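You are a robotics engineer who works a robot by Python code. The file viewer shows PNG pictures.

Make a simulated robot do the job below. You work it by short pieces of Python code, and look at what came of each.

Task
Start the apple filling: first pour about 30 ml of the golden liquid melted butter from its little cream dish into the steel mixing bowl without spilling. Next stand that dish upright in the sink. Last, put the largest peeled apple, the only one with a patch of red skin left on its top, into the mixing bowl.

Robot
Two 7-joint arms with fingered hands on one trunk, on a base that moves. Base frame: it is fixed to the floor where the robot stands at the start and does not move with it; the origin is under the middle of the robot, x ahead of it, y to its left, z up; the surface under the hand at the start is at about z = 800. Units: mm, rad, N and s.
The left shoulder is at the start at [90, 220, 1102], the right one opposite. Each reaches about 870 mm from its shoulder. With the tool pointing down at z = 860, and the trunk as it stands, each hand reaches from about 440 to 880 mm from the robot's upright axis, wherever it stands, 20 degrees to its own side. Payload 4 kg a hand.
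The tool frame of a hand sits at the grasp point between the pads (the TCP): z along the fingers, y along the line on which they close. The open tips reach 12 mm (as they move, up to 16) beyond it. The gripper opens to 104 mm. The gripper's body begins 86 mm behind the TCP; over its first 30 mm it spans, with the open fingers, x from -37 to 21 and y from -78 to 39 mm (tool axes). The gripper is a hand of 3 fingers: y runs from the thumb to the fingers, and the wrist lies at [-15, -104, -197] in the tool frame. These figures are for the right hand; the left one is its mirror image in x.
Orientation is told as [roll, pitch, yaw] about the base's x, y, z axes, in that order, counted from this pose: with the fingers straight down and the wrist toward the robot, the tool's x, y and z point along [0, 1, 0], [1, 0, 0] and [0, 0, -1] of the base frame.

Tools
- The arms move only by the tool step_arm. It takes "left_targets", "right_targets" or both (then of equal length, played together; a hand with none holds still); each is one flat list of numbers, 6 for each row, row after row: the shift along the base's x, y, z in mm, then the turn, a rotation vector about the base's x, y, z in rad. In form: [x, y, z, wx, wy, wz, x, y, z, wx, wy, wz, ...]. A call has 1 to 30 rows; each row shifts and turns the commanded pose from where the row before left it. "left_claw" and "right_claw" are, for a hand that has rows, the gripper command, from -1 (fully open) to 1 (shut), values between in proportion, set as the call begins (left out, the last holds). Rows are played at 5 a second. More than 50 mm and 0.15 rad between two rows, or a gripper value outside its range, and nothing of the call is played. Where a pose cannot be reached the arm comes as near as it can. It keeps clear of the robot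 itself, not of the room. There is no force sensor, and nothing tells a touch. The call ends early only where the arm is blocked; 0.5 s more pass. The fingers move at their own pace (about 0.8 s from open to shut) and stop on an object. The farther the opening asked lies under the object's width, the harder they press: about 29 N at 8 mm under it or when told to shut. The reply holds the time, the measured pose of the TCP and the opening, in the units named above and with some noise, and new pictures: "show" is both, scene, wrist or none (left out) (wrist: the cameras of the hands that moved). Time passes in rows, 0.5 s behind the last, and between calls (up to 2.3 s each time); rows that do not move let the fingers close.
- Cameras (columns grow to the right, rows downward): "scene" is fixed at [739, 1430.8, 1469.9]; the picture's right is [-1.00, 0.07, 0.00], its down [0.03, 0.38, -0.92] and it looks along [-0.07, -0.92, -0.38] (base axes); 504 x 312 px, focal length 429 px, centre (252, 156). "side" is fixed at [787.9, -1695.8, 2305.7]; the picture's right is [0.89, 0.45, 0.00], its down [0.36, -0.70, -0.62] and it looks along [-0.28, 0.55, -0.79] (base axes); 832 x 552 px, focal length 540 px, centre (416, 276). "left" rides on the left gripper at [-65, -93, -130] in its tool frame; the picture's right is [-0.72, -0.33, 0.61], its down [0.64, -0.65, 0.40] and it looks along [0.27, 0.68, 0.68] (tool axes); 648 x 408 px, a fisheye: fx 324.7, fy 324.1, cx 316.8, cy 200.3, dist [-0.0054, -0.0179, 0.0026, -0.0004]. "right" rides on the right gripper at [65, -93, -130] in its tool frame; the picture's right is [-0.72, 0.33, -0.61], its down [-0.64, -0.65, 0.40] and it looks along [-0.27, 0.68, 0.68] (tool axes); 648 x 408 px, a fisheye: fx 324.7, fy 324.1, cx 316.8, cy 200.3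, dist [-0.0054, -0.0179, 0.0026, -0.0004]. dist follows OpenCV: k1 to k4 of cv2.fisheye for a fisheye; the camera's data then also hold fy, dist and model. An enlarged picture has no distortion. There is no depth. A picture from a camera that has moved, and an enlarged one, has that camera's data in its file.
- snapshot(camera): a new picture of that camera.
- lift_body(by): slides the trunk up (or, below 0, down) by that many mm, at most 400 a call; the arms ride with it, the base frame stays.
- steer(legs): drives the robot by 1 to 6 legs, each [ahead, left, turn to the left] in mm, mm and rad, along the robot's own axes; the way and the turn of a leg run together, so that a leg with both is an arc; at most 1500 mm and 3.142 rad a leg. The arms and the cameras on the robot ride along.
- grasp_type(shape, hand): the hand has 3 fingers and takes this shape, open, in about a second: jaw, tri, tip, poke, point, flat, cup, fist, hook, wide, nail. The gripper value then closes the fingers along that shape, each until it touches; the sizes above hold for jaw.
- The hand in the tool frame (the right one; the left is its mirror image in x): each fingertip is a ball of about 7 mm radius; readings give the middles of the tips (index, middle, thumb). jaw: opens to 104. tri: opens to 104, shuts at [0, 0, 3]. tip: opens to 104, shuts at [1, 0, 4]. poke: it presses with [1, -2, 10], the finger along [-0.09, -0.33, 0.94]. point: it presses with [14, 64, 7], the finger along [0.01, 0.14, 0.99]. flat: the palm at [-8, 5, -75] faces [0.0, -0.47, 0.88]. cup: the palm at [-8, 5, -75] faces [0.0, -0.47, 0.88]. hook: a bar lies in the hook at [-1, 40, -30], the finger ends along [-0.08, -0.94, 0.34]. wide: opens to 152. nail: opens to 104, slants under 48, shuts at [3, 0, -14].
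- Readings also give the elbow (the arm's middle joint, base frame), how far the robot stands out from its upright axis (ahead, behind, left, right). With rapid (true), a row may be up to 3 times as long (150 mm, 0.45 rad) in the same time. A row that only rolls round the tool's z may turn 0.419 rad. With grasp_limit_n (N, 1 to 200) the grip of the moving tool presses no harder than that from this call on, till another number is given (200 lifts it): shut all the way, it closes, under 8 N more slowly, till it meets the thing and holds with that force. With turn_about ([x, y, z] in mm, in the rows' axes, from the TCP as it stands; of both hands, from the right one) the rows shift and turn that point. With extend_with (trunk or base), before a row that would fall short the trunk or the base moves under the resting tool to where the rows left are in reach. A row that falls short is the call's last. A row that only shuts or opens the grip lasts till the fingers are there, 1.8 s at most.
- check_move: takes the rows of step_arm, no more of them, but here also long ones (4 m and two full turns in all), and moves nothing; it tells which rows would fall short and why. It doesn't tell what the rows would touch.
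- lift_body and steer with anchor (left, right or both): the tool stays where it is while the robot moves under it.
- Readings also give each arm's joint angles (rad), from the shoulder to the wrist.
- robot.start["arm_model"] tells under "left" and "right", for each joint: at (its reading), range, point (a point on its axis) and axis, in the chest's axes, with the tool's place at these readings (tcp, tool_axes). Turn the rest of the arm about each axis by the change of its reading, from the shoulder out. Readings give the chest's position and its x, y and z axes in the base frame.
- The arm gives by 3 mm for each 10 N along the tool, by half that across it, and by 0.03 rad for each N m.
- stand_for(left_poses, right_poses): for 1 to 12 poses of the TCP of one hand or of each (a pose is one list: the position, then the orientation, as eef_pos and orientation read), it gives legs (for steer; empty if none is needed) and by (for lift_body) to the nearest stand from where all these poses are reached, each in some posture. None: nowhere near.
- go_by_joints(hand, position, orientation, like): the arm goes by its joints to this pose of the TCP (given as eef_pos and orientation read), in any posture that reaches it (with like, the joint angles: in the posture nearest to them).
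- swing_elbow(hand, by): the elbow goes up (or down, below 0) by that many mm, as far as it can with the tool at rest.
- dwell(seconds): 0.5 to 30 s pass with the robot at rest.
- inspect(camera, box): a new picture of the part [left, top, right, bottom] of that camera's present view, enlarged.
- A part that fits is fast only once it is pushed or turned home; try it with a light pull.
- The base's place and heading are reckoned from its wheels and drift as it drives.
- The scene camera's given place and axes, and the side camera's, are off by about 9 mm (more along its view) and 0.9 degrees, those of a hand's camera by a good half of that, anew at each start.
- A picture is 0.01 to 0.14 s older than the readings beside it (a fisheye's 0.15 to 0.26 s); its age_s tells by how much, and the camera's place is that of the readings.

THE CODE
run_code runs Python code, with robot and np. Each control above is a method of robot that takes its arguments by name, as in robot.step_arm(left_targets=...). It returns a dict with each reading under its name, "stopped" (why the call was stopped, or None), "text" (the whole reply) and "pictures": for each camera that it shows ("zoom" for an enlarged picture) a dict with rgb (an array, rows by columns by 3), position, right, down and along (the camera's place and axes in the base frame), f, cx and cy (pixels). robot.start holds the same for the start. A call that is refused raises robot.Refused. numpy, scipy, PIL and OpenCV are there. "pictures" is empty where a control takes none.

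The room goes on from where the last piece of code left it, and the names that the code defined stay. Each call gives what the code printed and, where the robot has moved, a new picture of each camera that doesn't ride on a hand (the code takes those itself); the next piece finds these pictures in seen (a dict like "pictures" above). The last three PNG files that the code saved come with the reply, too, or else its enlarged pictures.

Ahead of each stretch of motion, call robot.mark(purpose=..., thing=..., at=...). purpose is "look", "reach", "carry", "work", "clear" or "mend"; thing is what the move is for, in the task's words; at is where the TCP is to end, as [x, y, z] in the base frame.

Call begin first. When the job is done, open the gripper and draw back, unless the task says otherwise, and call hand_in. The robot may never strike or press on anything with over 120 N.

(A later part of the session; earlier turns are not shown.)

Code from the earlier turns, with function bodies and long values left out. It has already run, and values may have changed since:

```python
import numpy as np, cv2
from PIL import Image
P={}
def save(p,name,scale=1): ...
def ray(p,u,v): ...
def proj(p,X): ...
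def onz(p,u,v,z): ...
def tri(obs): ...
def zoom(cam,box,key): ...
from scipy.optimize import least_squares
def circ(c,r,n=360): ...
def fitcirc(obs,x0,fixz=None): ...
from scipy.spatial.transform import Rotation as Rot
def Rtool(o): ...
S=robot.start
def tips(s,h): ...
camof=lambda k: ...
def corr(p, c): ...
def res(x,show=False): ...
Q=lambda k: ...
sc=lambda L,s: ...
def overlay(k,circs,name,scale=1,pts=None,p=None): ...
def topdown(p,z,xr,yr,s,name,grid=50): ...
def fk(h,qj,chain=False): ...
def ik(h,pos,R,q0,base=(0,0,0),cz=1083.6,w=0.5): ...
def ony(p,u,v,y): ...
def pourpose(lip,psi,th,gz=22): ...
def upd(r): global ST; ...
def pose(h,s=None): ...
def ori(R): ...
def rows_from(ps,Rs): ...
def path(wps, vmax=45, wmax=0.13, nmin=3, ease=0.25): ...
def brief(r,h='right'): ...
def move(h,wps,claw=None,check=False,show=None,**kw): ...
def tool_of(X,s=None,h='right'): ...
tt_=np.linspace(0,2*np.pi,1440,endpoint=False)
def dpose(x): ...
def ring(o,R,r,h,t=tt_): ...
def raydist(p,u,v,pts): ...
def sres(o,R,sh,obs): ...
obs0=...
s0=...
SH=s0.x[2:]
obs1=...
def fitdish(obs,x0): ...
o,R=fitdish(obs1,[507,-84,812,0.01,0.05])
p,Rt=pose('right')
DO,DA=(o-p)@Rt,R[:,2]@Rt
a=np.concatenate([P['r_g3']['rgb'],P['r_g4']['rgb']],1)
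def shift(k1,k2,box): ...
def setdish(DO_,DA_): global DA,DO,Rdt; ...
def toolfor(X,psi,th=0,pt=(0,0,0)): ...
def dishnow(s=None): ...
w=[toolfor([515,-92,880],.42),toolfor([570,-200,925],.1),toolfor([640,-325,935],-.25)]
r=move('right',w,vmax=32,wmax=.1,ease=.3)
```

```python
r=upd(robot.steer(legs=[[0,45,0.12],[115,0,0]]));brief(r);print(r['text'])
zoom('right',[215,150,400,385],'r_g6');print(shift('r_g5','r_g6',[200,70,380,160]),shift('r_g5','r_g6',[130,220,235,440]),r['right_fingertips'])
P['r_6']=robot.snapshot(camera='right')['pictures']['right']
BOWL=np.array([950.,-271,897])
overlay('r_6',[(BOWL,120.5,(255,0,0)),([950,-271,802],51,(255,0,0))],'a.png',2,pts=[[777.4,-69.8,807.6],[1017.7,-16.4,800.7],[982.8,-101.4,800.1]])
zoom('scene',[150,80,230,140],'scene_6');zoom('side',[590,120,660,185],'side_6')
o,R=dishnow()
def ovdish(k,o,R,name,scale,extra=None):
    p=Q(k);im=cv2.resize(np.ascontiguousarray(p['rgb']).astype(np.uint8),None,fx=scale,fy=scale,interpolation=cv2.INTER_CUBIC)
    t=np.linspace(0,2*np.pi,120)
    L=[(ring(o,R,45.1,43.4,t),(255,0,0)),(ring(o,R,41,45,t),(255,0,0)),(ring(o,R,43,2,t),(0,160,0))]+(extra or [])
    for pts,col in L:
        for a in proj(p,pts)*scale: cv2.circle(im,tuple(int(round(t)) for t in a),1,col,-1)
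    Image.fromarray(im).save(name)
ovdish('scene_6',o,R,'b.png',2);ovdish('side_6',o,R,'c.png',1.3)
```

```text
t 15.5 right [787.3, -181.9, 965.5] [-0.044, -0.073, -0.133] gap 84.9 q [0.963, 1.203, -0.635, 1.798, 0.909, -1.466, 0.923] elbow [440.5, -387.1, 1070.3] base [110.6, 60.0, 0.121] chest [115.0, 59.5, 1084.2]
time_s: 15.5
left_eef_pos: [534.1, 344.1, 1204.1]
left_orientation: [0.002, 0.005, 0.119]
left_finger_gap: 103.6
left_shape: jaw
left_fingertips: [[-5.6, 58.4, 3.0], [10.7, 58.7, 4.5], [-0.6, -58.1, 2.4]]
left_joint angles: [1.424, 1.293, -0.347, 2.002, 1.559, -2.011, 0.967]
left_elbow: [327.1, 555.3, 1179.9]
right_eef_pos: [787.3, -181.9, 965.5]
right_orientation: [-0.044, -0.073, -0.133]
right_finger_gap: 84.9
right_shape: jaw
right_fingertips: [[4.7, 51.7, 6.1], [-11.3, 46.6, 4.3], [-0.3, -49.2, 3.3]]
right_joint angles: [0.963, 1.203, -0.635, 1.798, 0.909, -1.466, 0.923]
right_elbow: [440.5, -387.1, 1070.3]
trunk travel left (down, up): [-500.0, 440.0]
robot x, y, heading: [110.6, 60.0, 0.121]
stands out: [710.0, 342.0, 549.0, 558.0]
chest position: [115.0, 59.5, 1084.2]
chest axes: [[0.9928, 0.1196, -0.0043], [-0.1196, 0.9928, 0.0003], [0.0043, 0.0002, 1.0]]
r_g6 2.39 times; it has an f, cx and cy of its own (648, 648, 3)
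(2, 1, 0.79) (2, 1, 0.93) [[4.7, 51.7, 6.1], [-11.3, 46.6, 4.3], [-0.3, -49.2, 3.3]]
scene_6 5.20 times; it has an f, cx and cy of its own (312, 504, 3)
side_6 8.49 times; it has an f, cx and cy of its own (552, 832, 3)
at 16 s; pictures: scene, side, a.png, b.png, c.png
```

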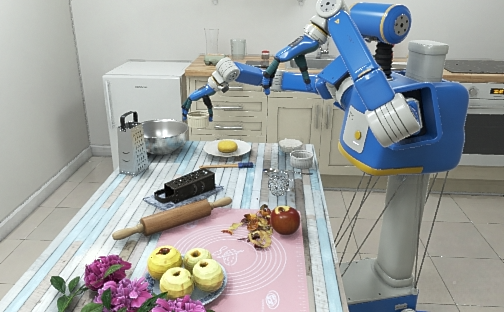

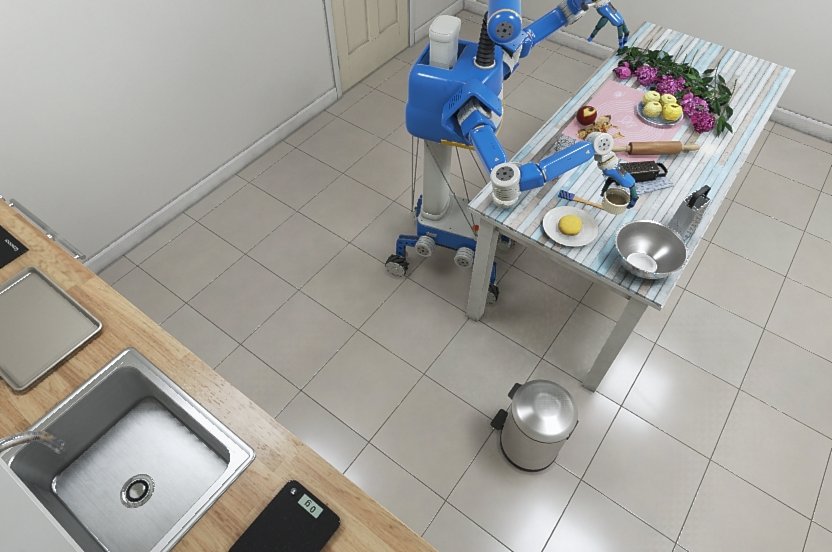

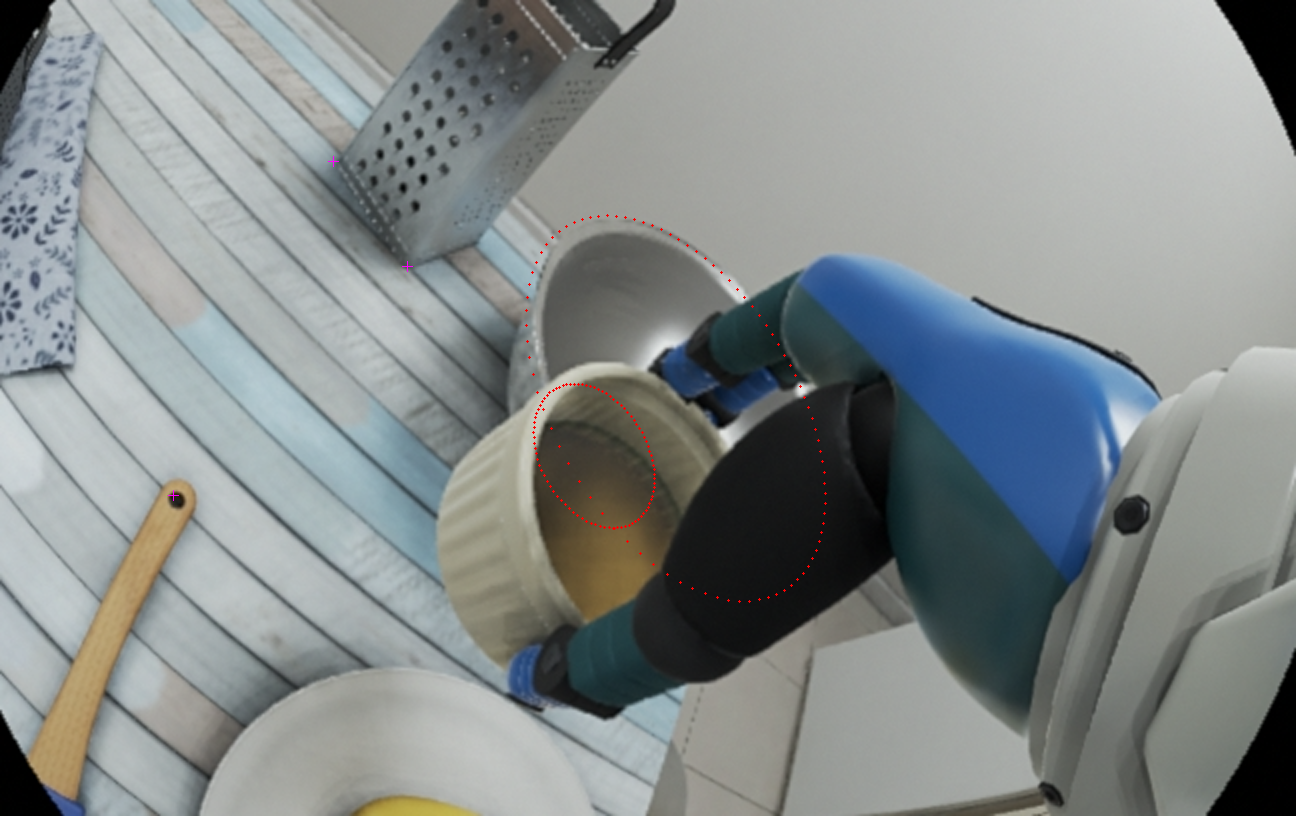

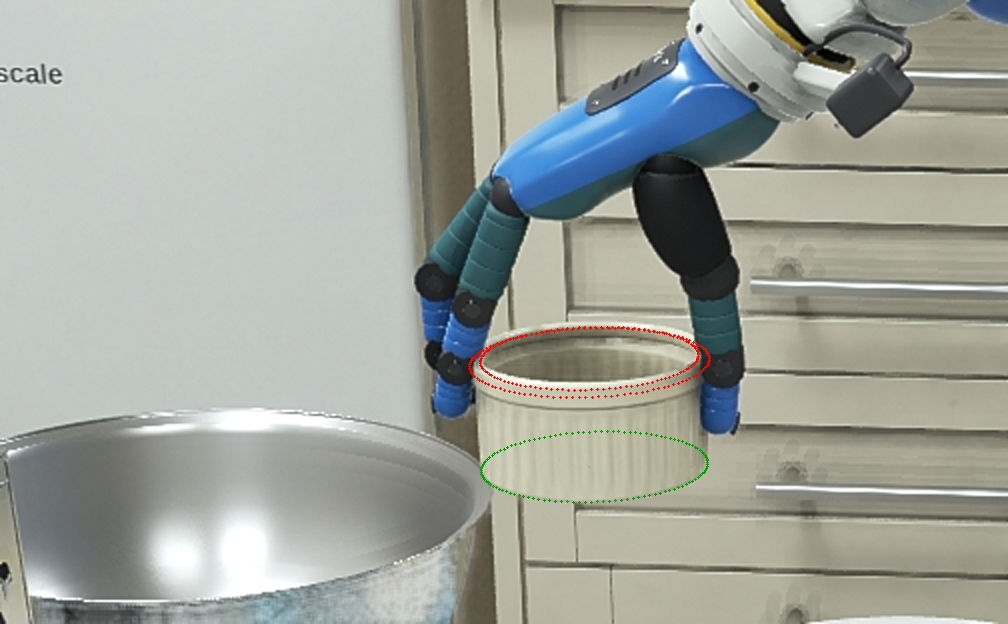

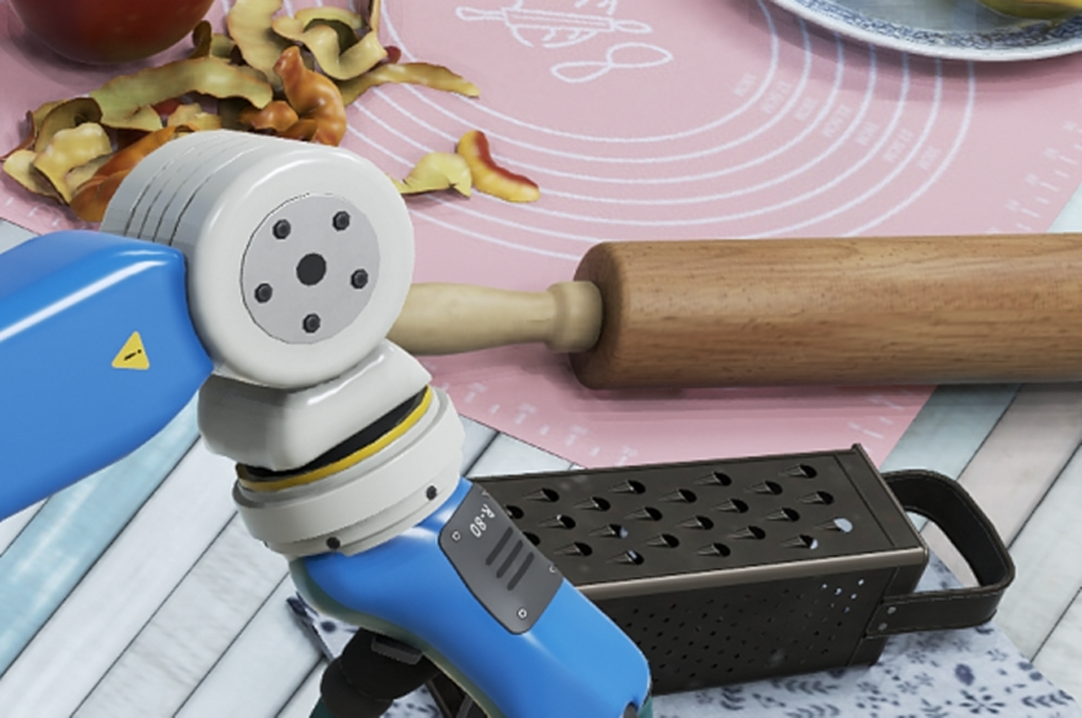

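```python
def intool(k,s):
    # corrected hand camera expressed in the tool frame
    p=Q(k);o,R=pose('right',s);q=dict(p);q['position']=(p['position']-o)@R
    for a in('right','down','along'):q[a]=p[a]@R
    return q
zoom('side',[592,180,645,222],'side_6')
ovdish('side_6',*dishnow(),'c.png',1.3);ovdish('r_g6',*dishnow(),'a.png',1.5)
zoom('scene',[180,98,220,134],'scene_6');ovdish('scene_6',*dishnow(),'b.png',2.2)
def vol(th,zb,Rw=38.4,lip=(41.0,45.5),level=None,fil=3):
    g=np.arange(-42,42,.4);X,Y=np.meshgrid(g,g);rr=np.hypot(X,Y)
    floor=np.where(rr<Rw-fil,zb,np.where(rr<Rw,zb+fil-np.sqrt(np.maximum(0,fil**2-(rr-Rw+fil)**2)),np.where(rr<40.6,36+(rr-Rw)*1.5,99)))
    top=lip[1]+(Y-lip[0])*np.tan(th) if level is None else level+Y*np.tan(th)
    return np.maximum(0,top-floor).sum()*.16/1000
for zb in (3,4,5,6,7):
    V0=vol(0,zb,level=19.5);print(zb,round(V0,1),[(t,round(V0-vol(np.radians(t),zb))) for t in (30,33,36,40,44,48,50,52,55,58)])
```

```text
side_6 13.14 times; it has an f, cx and cy of its own (552, 832, 3)
scene_6 8.67 times; it has an f, cx and cy of its own (312, 504, 3)
3 75.9 [(30, -12), (33, 0), (36, 10), (40, 22), (44, 32), (48, 41), (50, 44), (52, 48), (55, 52), (58, 56)]
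4 71.3 [(30, -12), (33, -1), (36, 9), (40, 21), (44, 30), (48, 38), (50, 41), (52, 45), (55, 49), (58, 53)]
5 66.6 [(30, -12), (33, -1), (36, 8), (40, 19), (44, 28), (48, 35), (50, 39), (52, 42), (55, 46), (58, 49)]
6 62.0 [(30, -13), (33, -2), (36, 7), (40, 17), (44, 26), (48, 33), (50, 36), (52, 39), (55, 42), (58, 46)]
7 57.4 [(30, -13), (33, -3), (36, 6), (40, 15), (44, 23), (48, 30), (50, 33), (52, 36), (55, 39), (58, 42)]
at 16 s; pictures: c.png, a.png, b.png
```

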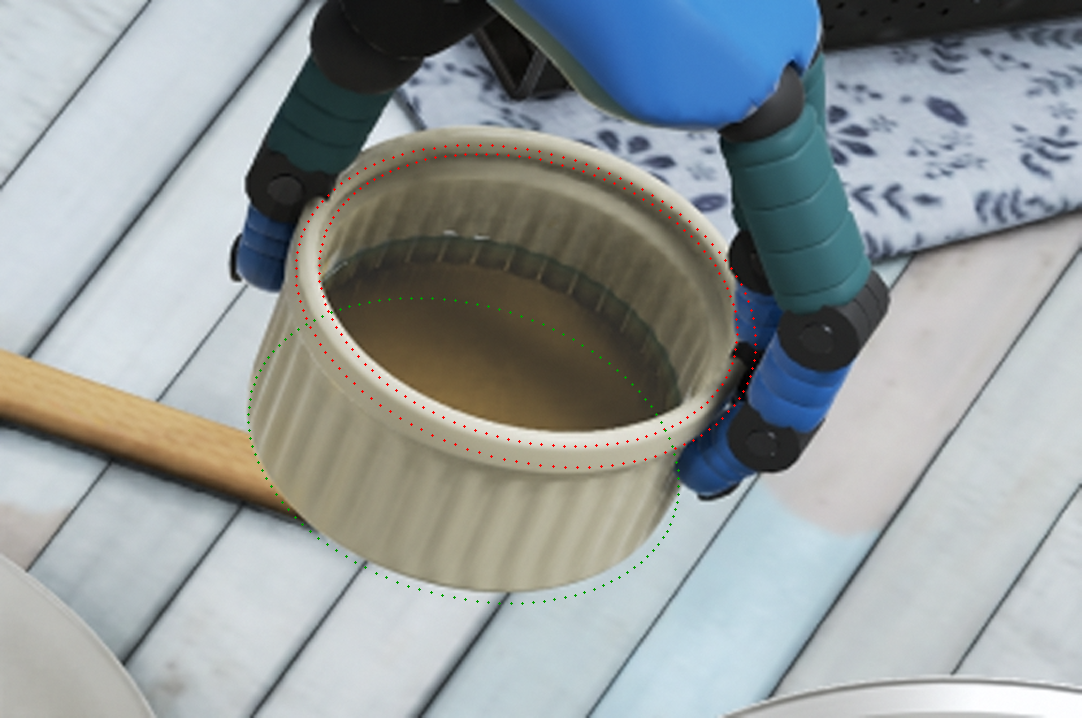

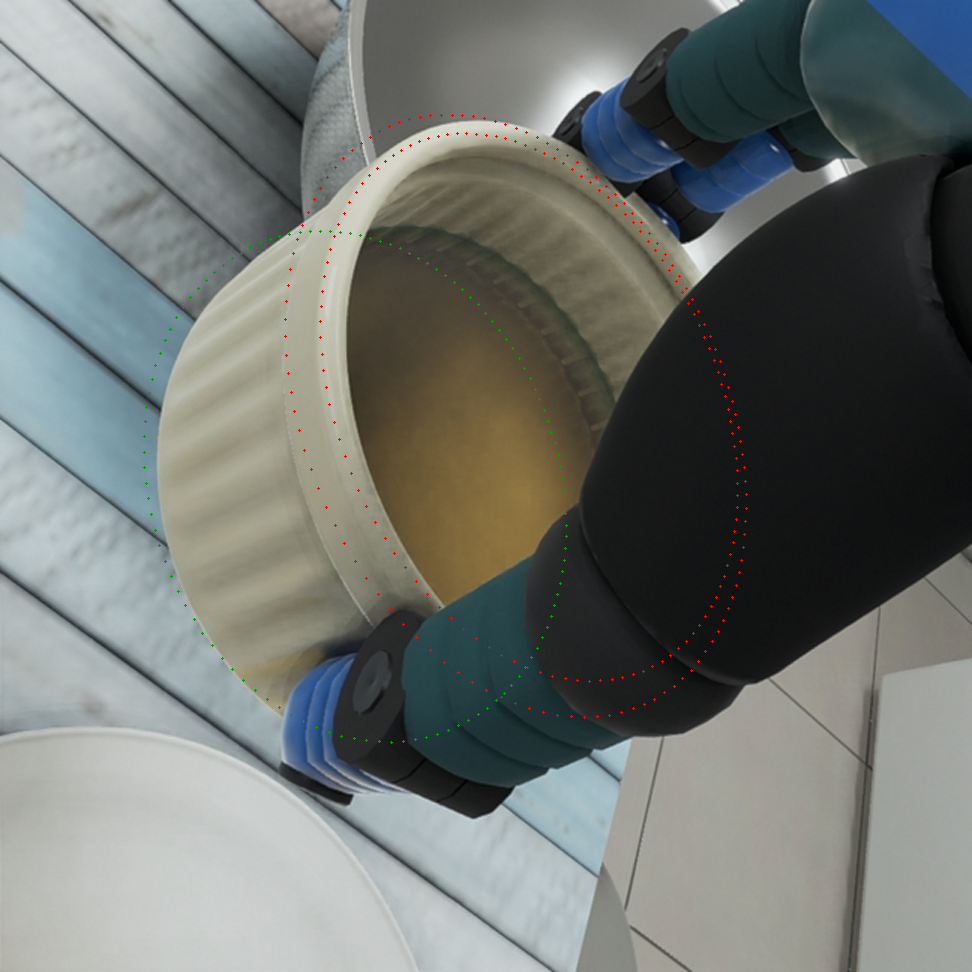

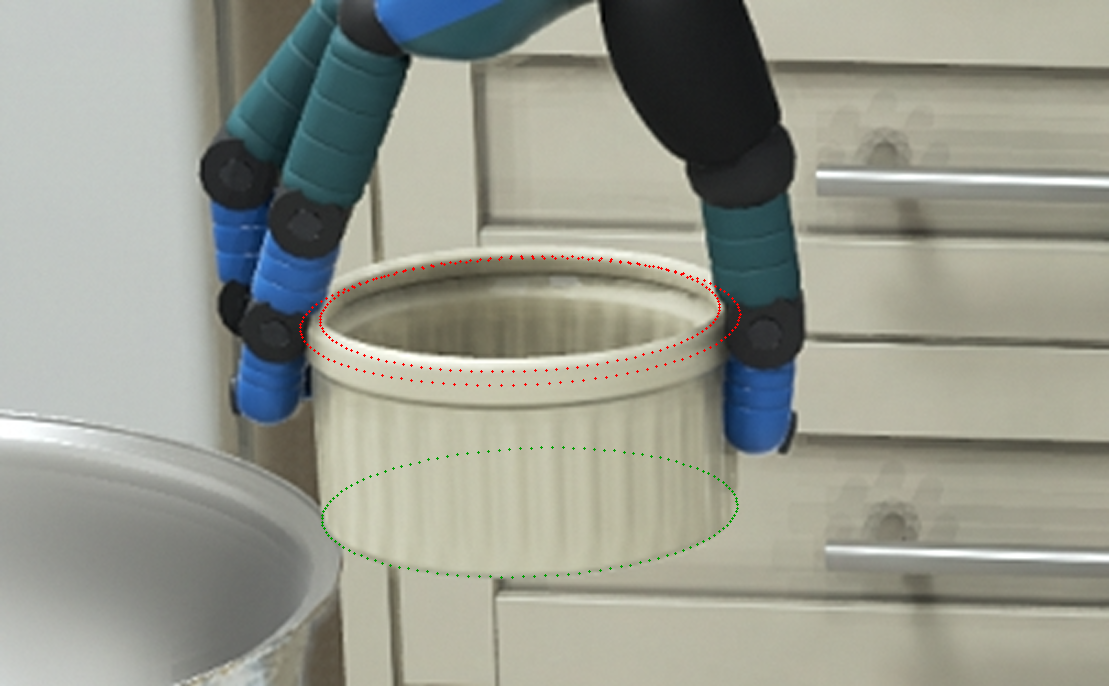

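```python
def fitdish2(groups,x0=None,wt=None):
    # each group: (camera, [(kind,pts)..]); groups after the first get their own small sideways offset
    o0,R0_=dishnow()
    def f(x):
        R=Rot.from_rotvec(R0_@np.array([x[3],x[4],0])).as_matrix()@R0_;out=[]
        for i,(p,L) in enumerate(groups):
            off=0 if i==0 else x[3+2*i]*p['right']+x[4+2*i]*p['down']
            out+=list(sres(o0+x[:3]+off,R,SH,[(p,k,pts) for k,pts in L]))
        return np.r_[out,x[5:]/8,x[:3]/10]
    n=5+2*(len(groups)-1)
    s=least_squares(f,np.zeros(n),loss='soft_l1',f_scale=.4,x_scale=[1,1,1,.02,.02]+[1]*(n-5));x=s.x
    R=Rot.from_rotvec(R0_@np.array([x[3],x[4],0])).as_matrix()@R0_;o=o0+x[:3]
    print('d',x[:3].round(1),np.degrees(x[3:5]).round(2),x[5:].round(1),'rms',np.sqrt(np.mean(s.fun**2)).round(2))
    p,Rt=pose('right');print('in tool',((o-p)@Rt).round(1),(R[:,2]@Rt).round(3),'axis',R[:,2].round(3),'tilt',np.degrees(np.arccos(R[2,2])).round(2))
    return (o-p)@Rt,R[:,2]@Rt
g_r=(Q('r_g6'),[('top',sc([(475,120),(410,137),(355,180),(550,137),(650,212),(700,280),(347,335),(362,235),(353,410),(385,510),(438,603)],1.5)),('bot',sc([(158,465),(166,395),(195,320),(178,575),(222,655),(278,712)],1.5)),('band',sc([(284,380),(298,480),(330,562),(370,620)],1.5))])
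g_c=(Q('scene_6'),[('top',sc([(520,245),(420,254),(340,283),(620,249),(700,272),(500,358),(400,353),(600,350),(680,332)],2.2)),('band',sc([(500,408),(400,402),(600,400),(690,378),(330,378)],2.2)),('bot',sc([(510,576),(400,567),(620,565),(700,540)],2.2))])
g_s=(Q('side_6'),[('top',sc([(475,126),(400,135),(560,137),(660,182),(720,240),(560,432),(480,420),(400,387),(340,325),(640,425)],1.3)),('bot',sc([(500,592),(400,577),(305,522),(600,573),(660,520)],1.3))])
for g in ([g_r],[g_c],[g_s]): fitdish2(g)
a,b=fitdish2([g_r,g_c,g_s])
```

```text
d [-1.5 -2.   2.4] [ 0.99 -0.03] [] rms 0.22
in tool [-6.2 -3.7 29.2] [-0.065  0.078 -0.995] axis [ 0.002 -0.021  1.   ] tilt 1.22
d [0.1 1.8 1.8] [0.99 0.29] [] rms 0.38
in tool [-2.2 -2.6 29.6] [-0.064  0.083 -0.994] axis [ 0.007 -0.022  1.   ] tilt 1.32
d [-2.3  0.   3.1] [0.36 0.51] [] rms 0.26
in tool [-4.3 -4.7 28.3] [-0.053  0.087 -0.995] axis [ 0.013 -0.011  1.   ] tilt 0.98
d [-1.8 -2.   2.6] [0.76 0.23] [-1.9  1.8  0.4 -1.9] rms 0.32
in tool [-6.3 -4.  29. ] [-0.06   0.082 -0.995] axis [ 0.007 -0.018  1.   ] tilt 1.09
at 16 s; pictures: none, as the robot has not moved
```

```python
setdish(a,b)
LIP=(0,-43,45.7);PS=-.27;LP=np.array([940,-288,892.])
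w=[toolfor([870,-268,975],-.2,0,LIP),toolfor([930,-285,945],PS,np.radians(10),LIP),toolfor(LP+[0,0,6],PS,np.radians(28),LIP)]
move('right',w+[toolfor(LP,PS,np.radians(42),LIP),toolfor(LP,PS,np.radians(56),LIP)],check=True,vmax=28,wmax=.07)
ps,Rs=path([pose('right')]+w,vmax=28,wmax=.07,ease=.3)
def bowlclear(X):
    # rough distance from points to the bowl's wall (spherical-ish profile)
    prof=np.array([[0,802],[51,802],[75,815],[95,838],[108,868],[113,895],[121,897]])
    pr=np.concatenate([np.linspace(prof[i],prof[i+1],20) for i in range(len(prof)-1)])
    rz=np.c_[np.hypot(X[:,0]-950,X[:,1]+271),X[:,2]];return np.linalg.norm(rz[:,None]-pr[None],axis=2).min()
t=np.linspace(0,2*np.pi,40)
for p_,R_ in list(zip(ps,Rs))+[toolfor(LP,PS,np.radians(a_),LIP) for a_ in (35,45,55)]:
    o=p_+R_@DO;Rd=R_@Rdt
    print(p_.round(),round(bowlclear(ring(o,Rd,43,0,t))),round(bowlclear(p_+np.array([[0,-50,3],[0,-55,-20],[6,51,5],[-11,47,4],[-11,60,-20]])@R_.T)-10))
```

```text
25 every row is in reach
right fingertips at the last pose, as now bent (base frame): [[1002.0, -259.0, 929.0], [995.0, -266.0, 916.0], [907.0, -230.0, 921.0]]
[ 787. -182.  966.] 44 60
[ 790. -183.  965.] 43 59
[ 797. -186.  965.] 40 58
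[ 809. -191.  965.] 39 57
[ 826. -198.  964.] 38 58
[ 847. -207.  962.] 36 64
[ 872. -215.  959.] 34 49
[ 897. -223.  955.] 31 41
[ 921. -228.  949.] 34 40
[ 939. -232.  942.] 39 43
[ 947. -235.  935.] 40 43
[ 951. -236.  928.] 38 42
[ 953. -236.  922.] 37 41
[ 955. -237.  916.] 36 40
[ 955. -237.  912.] 35 39
[ 956. -237.  909.] 35 39
[ 956. -237.  908.] 34 39
[ 956. -237.  907.] 34 38
[ 955. -239.  907.] 36 39
[ 954. -242.  916.] 42 43
[ 953. -247.  924.] 47 48
at 16 s; pictures: scene, side
```

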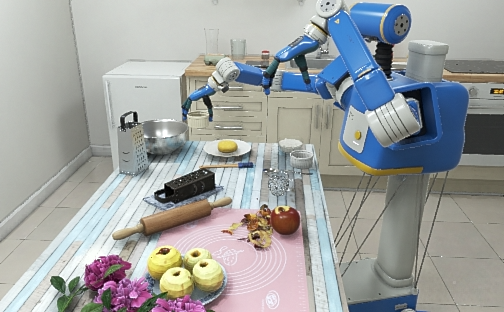

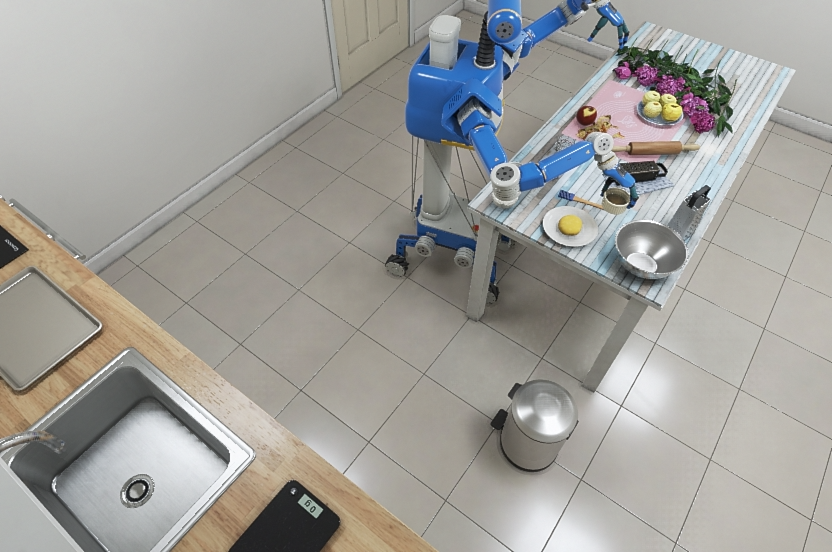

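```python
LP=np.array([935,-286,892.])
w=[toolfor([870,-268,975],-.2,0,LIP),toolfor([926,-284,945],PS,np.radians(10),LIP),toolfor(LP+[0,0,6],PS,np.radians(28),LIP)]
robot.mark(purpose='work',thing='pour melted butter into the steel mixing bowl',at=[float(round(x)) for x in w[-1][0]])
r=move('right',w,vmax=28,wmax=.07,ease=.3);print(r['right_fingertips'])
zoom('right',[215,150,400,385],'r_7');zoom('side',[615,205,690,285],'side_7');zoom('scene',[140,105,195,150],'scene_7')
ovdish('r_7',*dishnow(),'a.png',1.5);ovdish('side_7',*dishnow(),'b.png',1.5);ovdish('scene_7',*dishnow(),'c.png',2.2)
print(shift('r_g6','r_7',[200,70,380,160]),shift('r_g6','r_7',[130,220,235,440]))
```

```text
t 19.2 right [949.4, -236.0, 906.3] [0.431, -0.072, -0.309] gap 85.6 q [0.997, 0.894, -0.492, 0.93, 1.052, -0.955, 0.606] elbow [489.1, -318.6, 1022.3] base [110.5, 60.0, 0.121] chest [114.6, 58.6, 1084.8]
[[4.7, 51.7, 6.1], [-11.3, 46.6, 4.3], [-0.3, -49.2, 3.3]]
r_7 2.39 times; it has an f, cx and cy of its own (648, 648, 3)
side_7 6.90 times; it has an f, cx and cy of its own (552, 832, 3)
scene_7 6.93 times; it has an f, cx and cy of its own (312, 504, 3)
(-1, 1, 0.87) (0, 0, 0.78)
at 20 s; pictures: scene, side, a.png, b.png, c.png
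```

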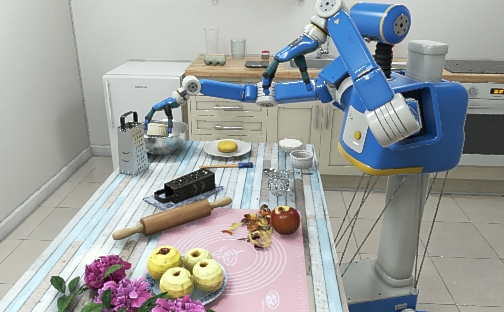

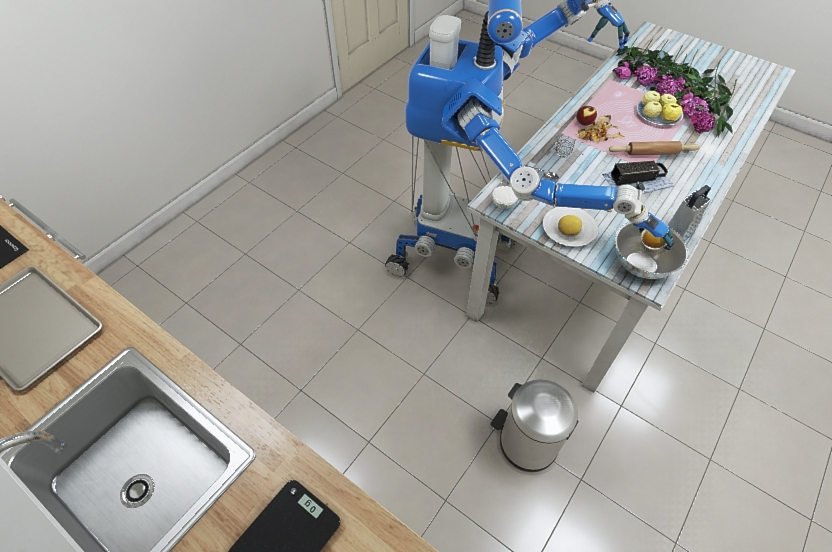

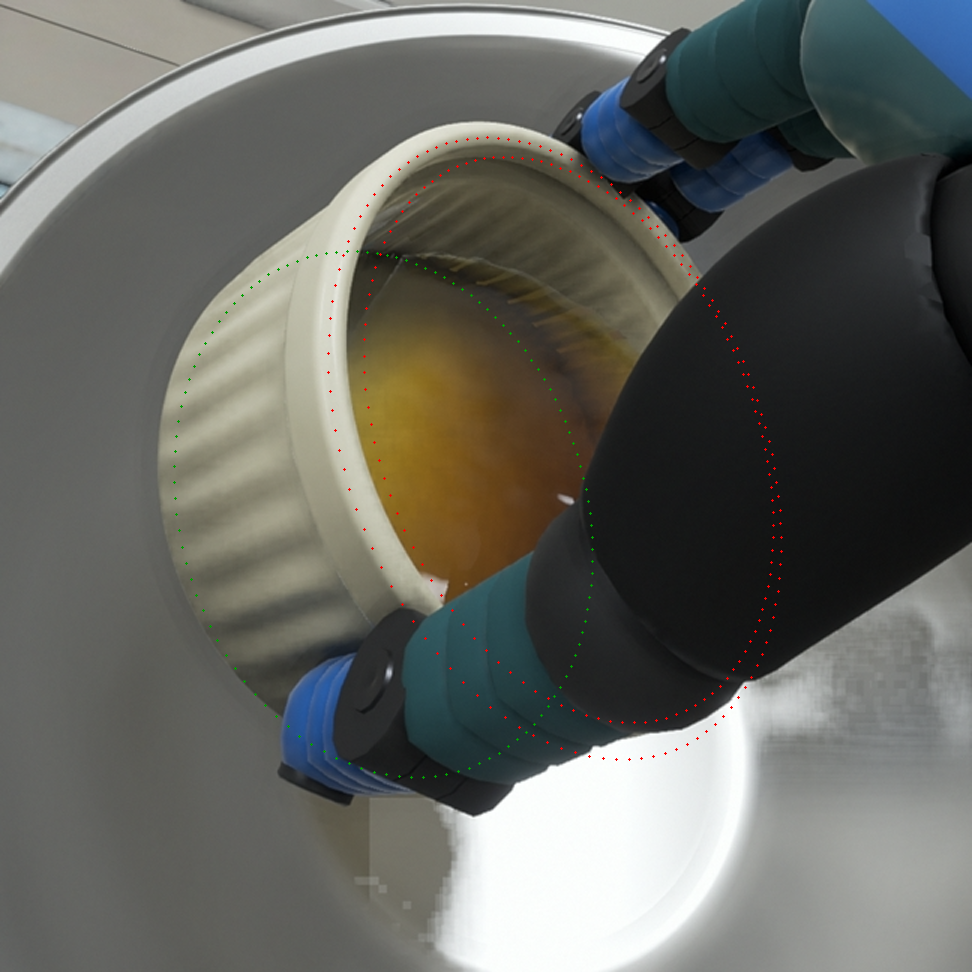

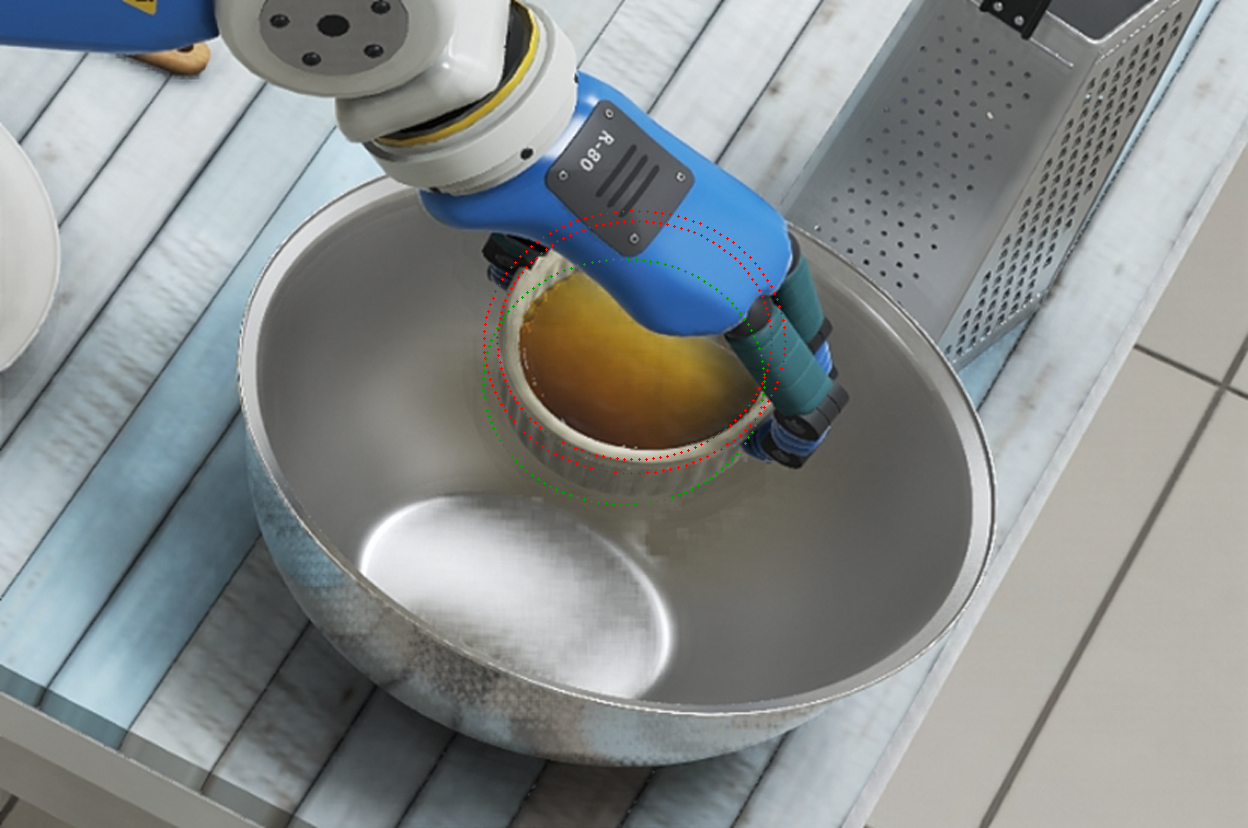

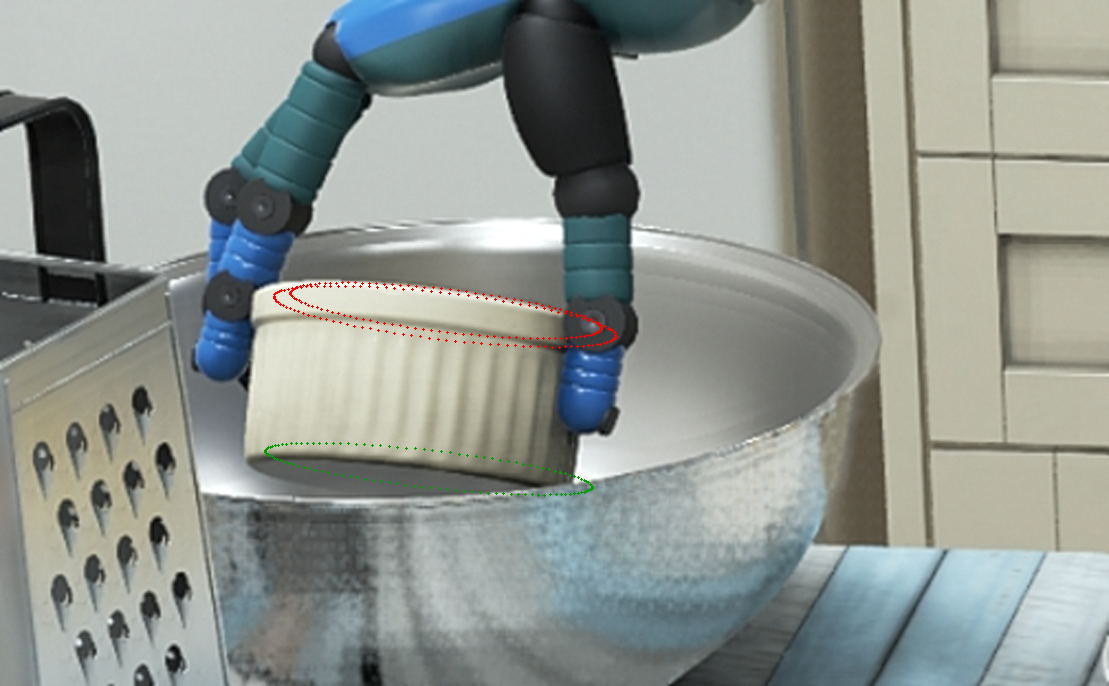

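```python
def camtool(p):
    # tool pose from a right-hand picture's nominal camera pose
    A=np.stack([p['right'],p['down'],p['along']],1);Rt=A@CT_A.T
    return np.array(p['position'])-Rt@CT_p,Rt
p0=S['pictures']['right'];o_,R_=pose('right',S)
CT_A=R_.T@np.stack([p0['right'],p0['down'],p0['along']],1);CT_p=(p0['position']-o_)@R_
print(CT_p.round(1),CT_A.round(3))
for k in ['r0','r_pre2','r_g2','r_g3','r_g4','r_g5','r_g6','r_6','r_7']:
    a_,b_=camtool(P[k]);print(k,a_.round(1),ori(b_).round(3),P[k]['age_s'])
zoom('right',[255,180,370,300],'r_8');a_,b_=camtool(P['r_8']);print(a_.round(1),ori(b_).round(3))
save(P['r_8'],'a.png',1.5)
zoom('side',[636,226,672,256],'side_8');save(P['side_8'],'b.png',1.2)
```

```text
[  65.1  -96.9 -128.7] [[-0.719 -0.641 -0.267]
 [ 0.326 -0.651  0.686]
 [-0.614  0.406  0.677]]
r0 [ 466.2 -199.4 1140.2] [-0.     0.002 -0.002] 0.175
r_pre2 [505.5 -80.6 903. ] [-0.     0.001  0.498] 0.197
r_g2 [507.5 -82.  825.2] [-0.001  0.002  0.498] 0.178
r_g3 [507.3 -81.9 845.2] [-0.     0.004  0.499] 0.19
r_g4 [507.3 -81.8 845.2] [-0.     0.004  0.499] 0.198
r_g5 [ 645.7 -321.8  967.5] [-0.045 -0.075 -0.255] 0.189
r_g6 [ 787.2 -184.2  968.2] [-0.044 -0.074 -0.134] 0.177
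r_6 [ 787.2 -184.2  968.2] [-0.044 -0.074 -0.134] 0.177
r_7 [ 951.3 -236.8  907.6] [ 0.431 -0.07  -0.311] 0.201
r_8 5.18 times; it has an f, cx and cy of its own (648, 648, 3)
[ 951.3 -236.8  907.8] [ 0.43 -0.07 -0.31]
side_8 16.00 times; it has an f, cx and cy of its own (552, 832, 3)
at 20 s; pictures: a.png, b.png
```

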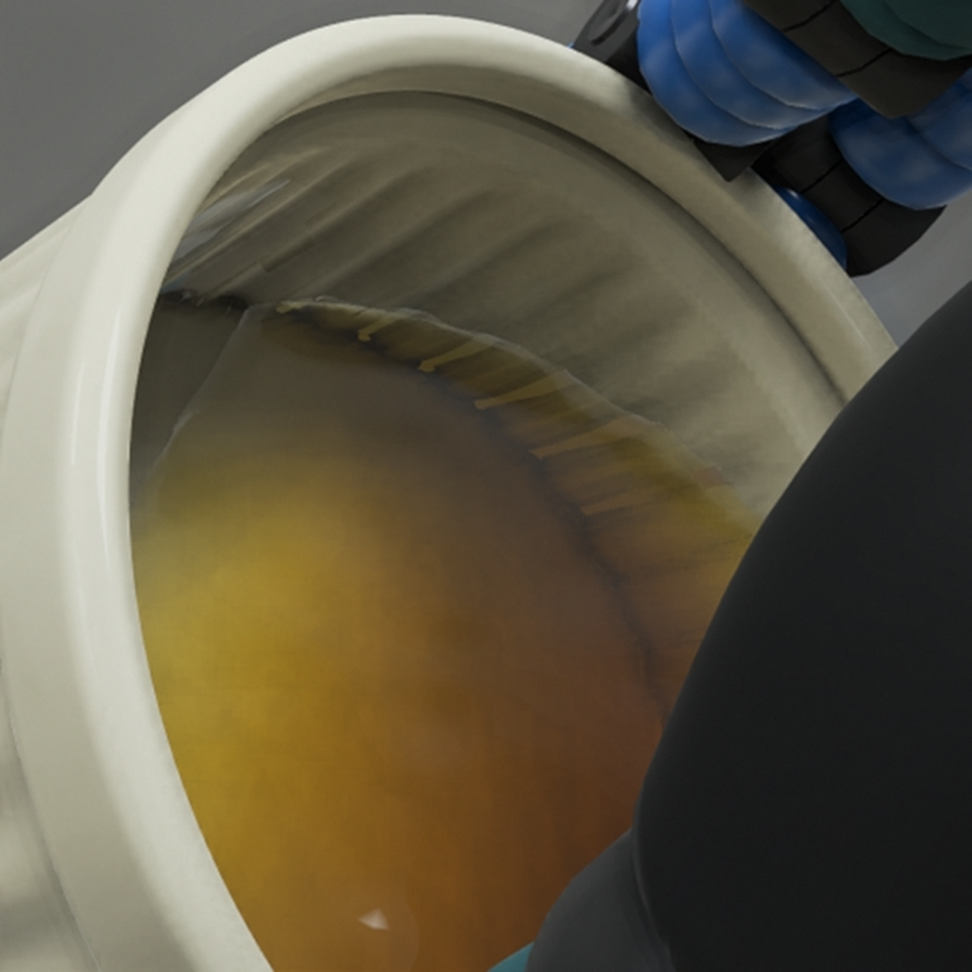

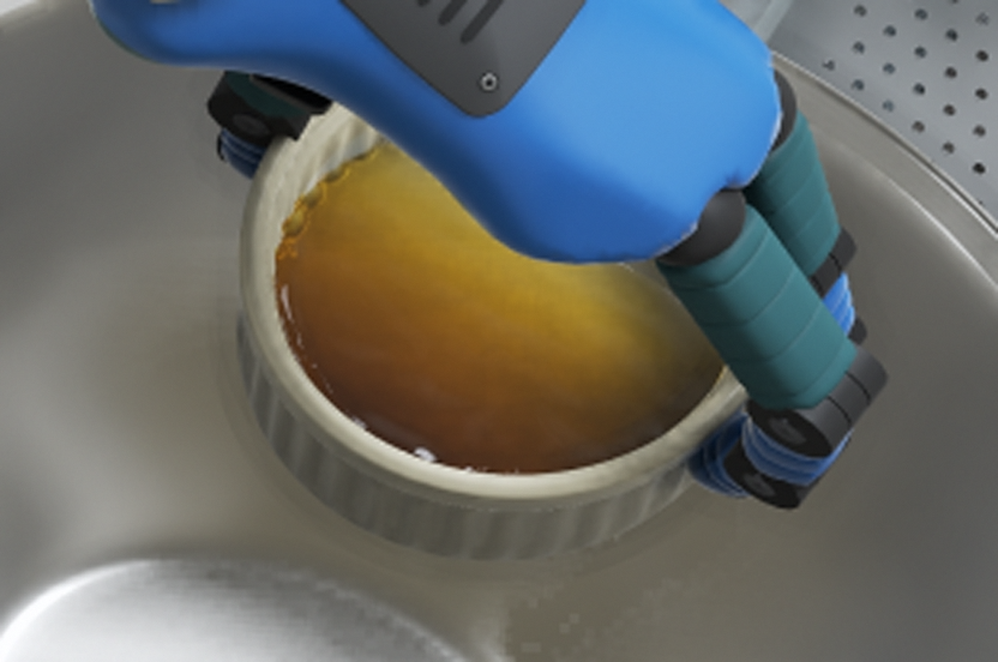

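```python
def fitcam(k,L,x0=None):
    p=Q(k);pt,Rt=camtool(P[k]);o0=pt+Rt@DO;R0_=Rt@Rdt
    def f(x):
        R=Rot.from_rotvec(R0_@np.array([x[3],x[4],0])).as_matrix()@R0_
        return np.r_[sres(o0+x[:3],R,SH,[(p,kk,pts) for kk,pts in L]),x[3:]/.03*.3]
    s=least_squares(f,np.zeros(5),loss='soft_l1',f_scale=.4,x_scale=[1,1,1,.02,.02]);x=s.x
    R=Rot.from_rotvec(R0_@np.array([x[3],x[4],0])).as_matrix()@R0_;o=o0+x[:3]
    print('d',(x[:3]@Rt).round(1),np.degrees(x[3:]).round(2),'rms',np.sqrt(np.mean(s.fun**2)).round(2),'tilt',np.degrees(np.arccos(R[2,2])).round(2));return o,R
L7=[('top',sc([(478,122),(410,139),(355,181),(550,138),(650,212),(700,280),(347,335),(362,235),(353,410),(385,510),(425,585)],1.5)),('bot',sc([(158,465),(166,395),(195,322),(178,577),(222,657),(278,714)],1.5)),('band',sc([(286,380),(299,480),(331,562),(370,622)],1.5))]
o7,R7=fitcam('r_7',L7)
def oncyl(p,u,v,o,R,r):
    d=ray(p,u,v)@R;c=(p['position']-o)@R;A=d[:2]@d[:2];B=c[:2]@d[:2];C=c[:2]@c[:2]-r*r
    t=(-B+np.sqrt(max(0,B*B-A*C)))/A;return c+t*d
p8=Q('r_8')
wall=sc([(320,299),(400,309),(490,336),(565,372),(640,416),(712,465),(757,515)],1.5)
edge=sc([(245,312),(215,365),(180,425),(152,478)],1.5)
junc=sc([(165,293),(205,298),(245,305)],1.5)
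for rw in (37.8,38.4,39):
    W=np.array([oncyl(p8,u,v,o7,R7,rw) for u,v in wall]);lev=(W@R7.T)[:,2]
    print(rw,'wall z',W[:,2].round(1),'level over dish origin',lev.round(1),'junction',[oncyl(p8,u,v,o7,R7,rw)[2].round(1) for u,v in junc])
    zl=o7[2]+np.median(lev);E=np.array([(onz(p8,u,v,zl)-o7)@R7 for u,v in edge]);print('  edge',E.round(1).tolist())
    th=np.arccos(R7[2,2]);zb=E[:,2].mean();print('  V',vol(th,zb,Rw=rw,level=np.median(lev)/np.cos(th),fil=1).round(1),'upright V',vol(0,zb,Rw=rw,level=20,fil=1).round(1))
```

```text
d [ 2.3 -0.7  2.5] [0.02 0.07] rms 0.23 tilt 28.12
37.8 wall z [12.8 16.1 19.4 22.1 25.2 28.6 30.2] level over dish origin [19.1 19.3 19.  18.3 18.  18.1 17.2] junction [np.float64(9.7), np.float64(8.8), np.float64(8.7)]
  edge [[30.0, 21.0, 9.7], [23.5, 21.1, 9.6], [16.6, 21.3, 9.5], [10.8, 21.3, 9.5]]
  V 53.3 upright V 46.7
38.4 wall z [11.9 15.3 18.8 21.6 24.7 28.1 29.7] level over dish origin [18.1 18.6 18.3 17.7 17.4 17.5 16.7] junction [np.float64(8.2), np.float64(7.6), np.float64(7.7)]
  edge [[30.5, 20.7, 9.1], [24.1, 20.8, 9.0], [17.1, 21.0, 8.9], [11.3, 21.0, 8.9]]
  V 54.6 upright V 50.9
39 wall z [11.1 14.7 18.2 21.1 24.2 27.7 29.3] level over dish origin [17.2 17.8 17.6 17.1 16.8 17.  16.1] junction [np.float64(6.8), np.float64(6.5), np.float64(6.7)]
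  edge [[31.1, 20.5, 8.6], [24.6, 20.6, 8.5], [17.6, 20.8, 8.3], [11.8, 20.8, 8.3]]
  V 56.0 upright V 55.3
at 20 s; pictures: none, as the robot has not moved
```

```python
def tiltto(th1,n,hold=0,lip1=None):
    o,Rd=dishnow();lip0=o+Rd@np.array(LIP);th0=np.arccos(Rd[2,2]);lip1=lip0 if lip1 is None else np.array(lip1)
    ax=Rot.from_euler('z',PS).as_matrix()[:,0];p0,Rt0=pose('right');ps=[p0];Rs=[Rt0]
    for i in range(1,n+1):
        u=i/n;u=.6*u+.4*(3*u*u-2*u**3);dR=Rot.from_rotvec(ax*(np.radians(th1)-th0)*u).as_matrix()
        ps.append(lip0+(lip1-lip0)*u+dR@(p0-lip0));Rs.append(dR@Rt0)
    r=upd(robot.step_arm(right_targets=rows_from(ps,Rs)+[0]*6*hold));brief(r);print(r['right_fingertips'])
    o,Rd=dishnow();print('tilt',np.degrees(np.arccos(Rd[2,2])).round(2),'lip',(o+Rd@np.array(LIP)).round(1));return r
r=tiltto(45,13,hold=2,lip1=LP)
zoom('right',[215,150,400,385],'r_9');zoom('right',[255,180,370,300],'r_9b');zoom('side',[615,215,690,285],'side_9')
save(P['r_9'],'a.png',1.5);save(P['r_9b'],'b.png',1.5);save(P['side_9'],'c.png',1.4)
```

```text
t 23.1 right [949.7, -240.6, 916.6] [0.722, -0.056, -0.329] gap 86.6 q [0.904, 0.894, -0.346, 0.899, 1.299, -0.852, 0.504] elbow [476.8, -329.1, 1005.9] base [110.5, 60.0, 0.121] chest [112.9, 57.7, 1086.2]
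[[6.3, 51.2, 5.8], [-12.0, 45.9, 4.5], [-2.5, -48.5, 2.7]]
tilt 44.76 lip [ 935.2 -286.6  892.7]
r_9 2.39 times; it has an f, cx and cy of its own (648, 648, 3)
r_9b 5.18 times; it has an f, cx and cy of its own (648, 648, 3)
side_9 7.89 times; it has an f, cx and cy of its own (552, 832, 3)
at 24 s; pictures: scene, side, a.png, b.png, c.png
```

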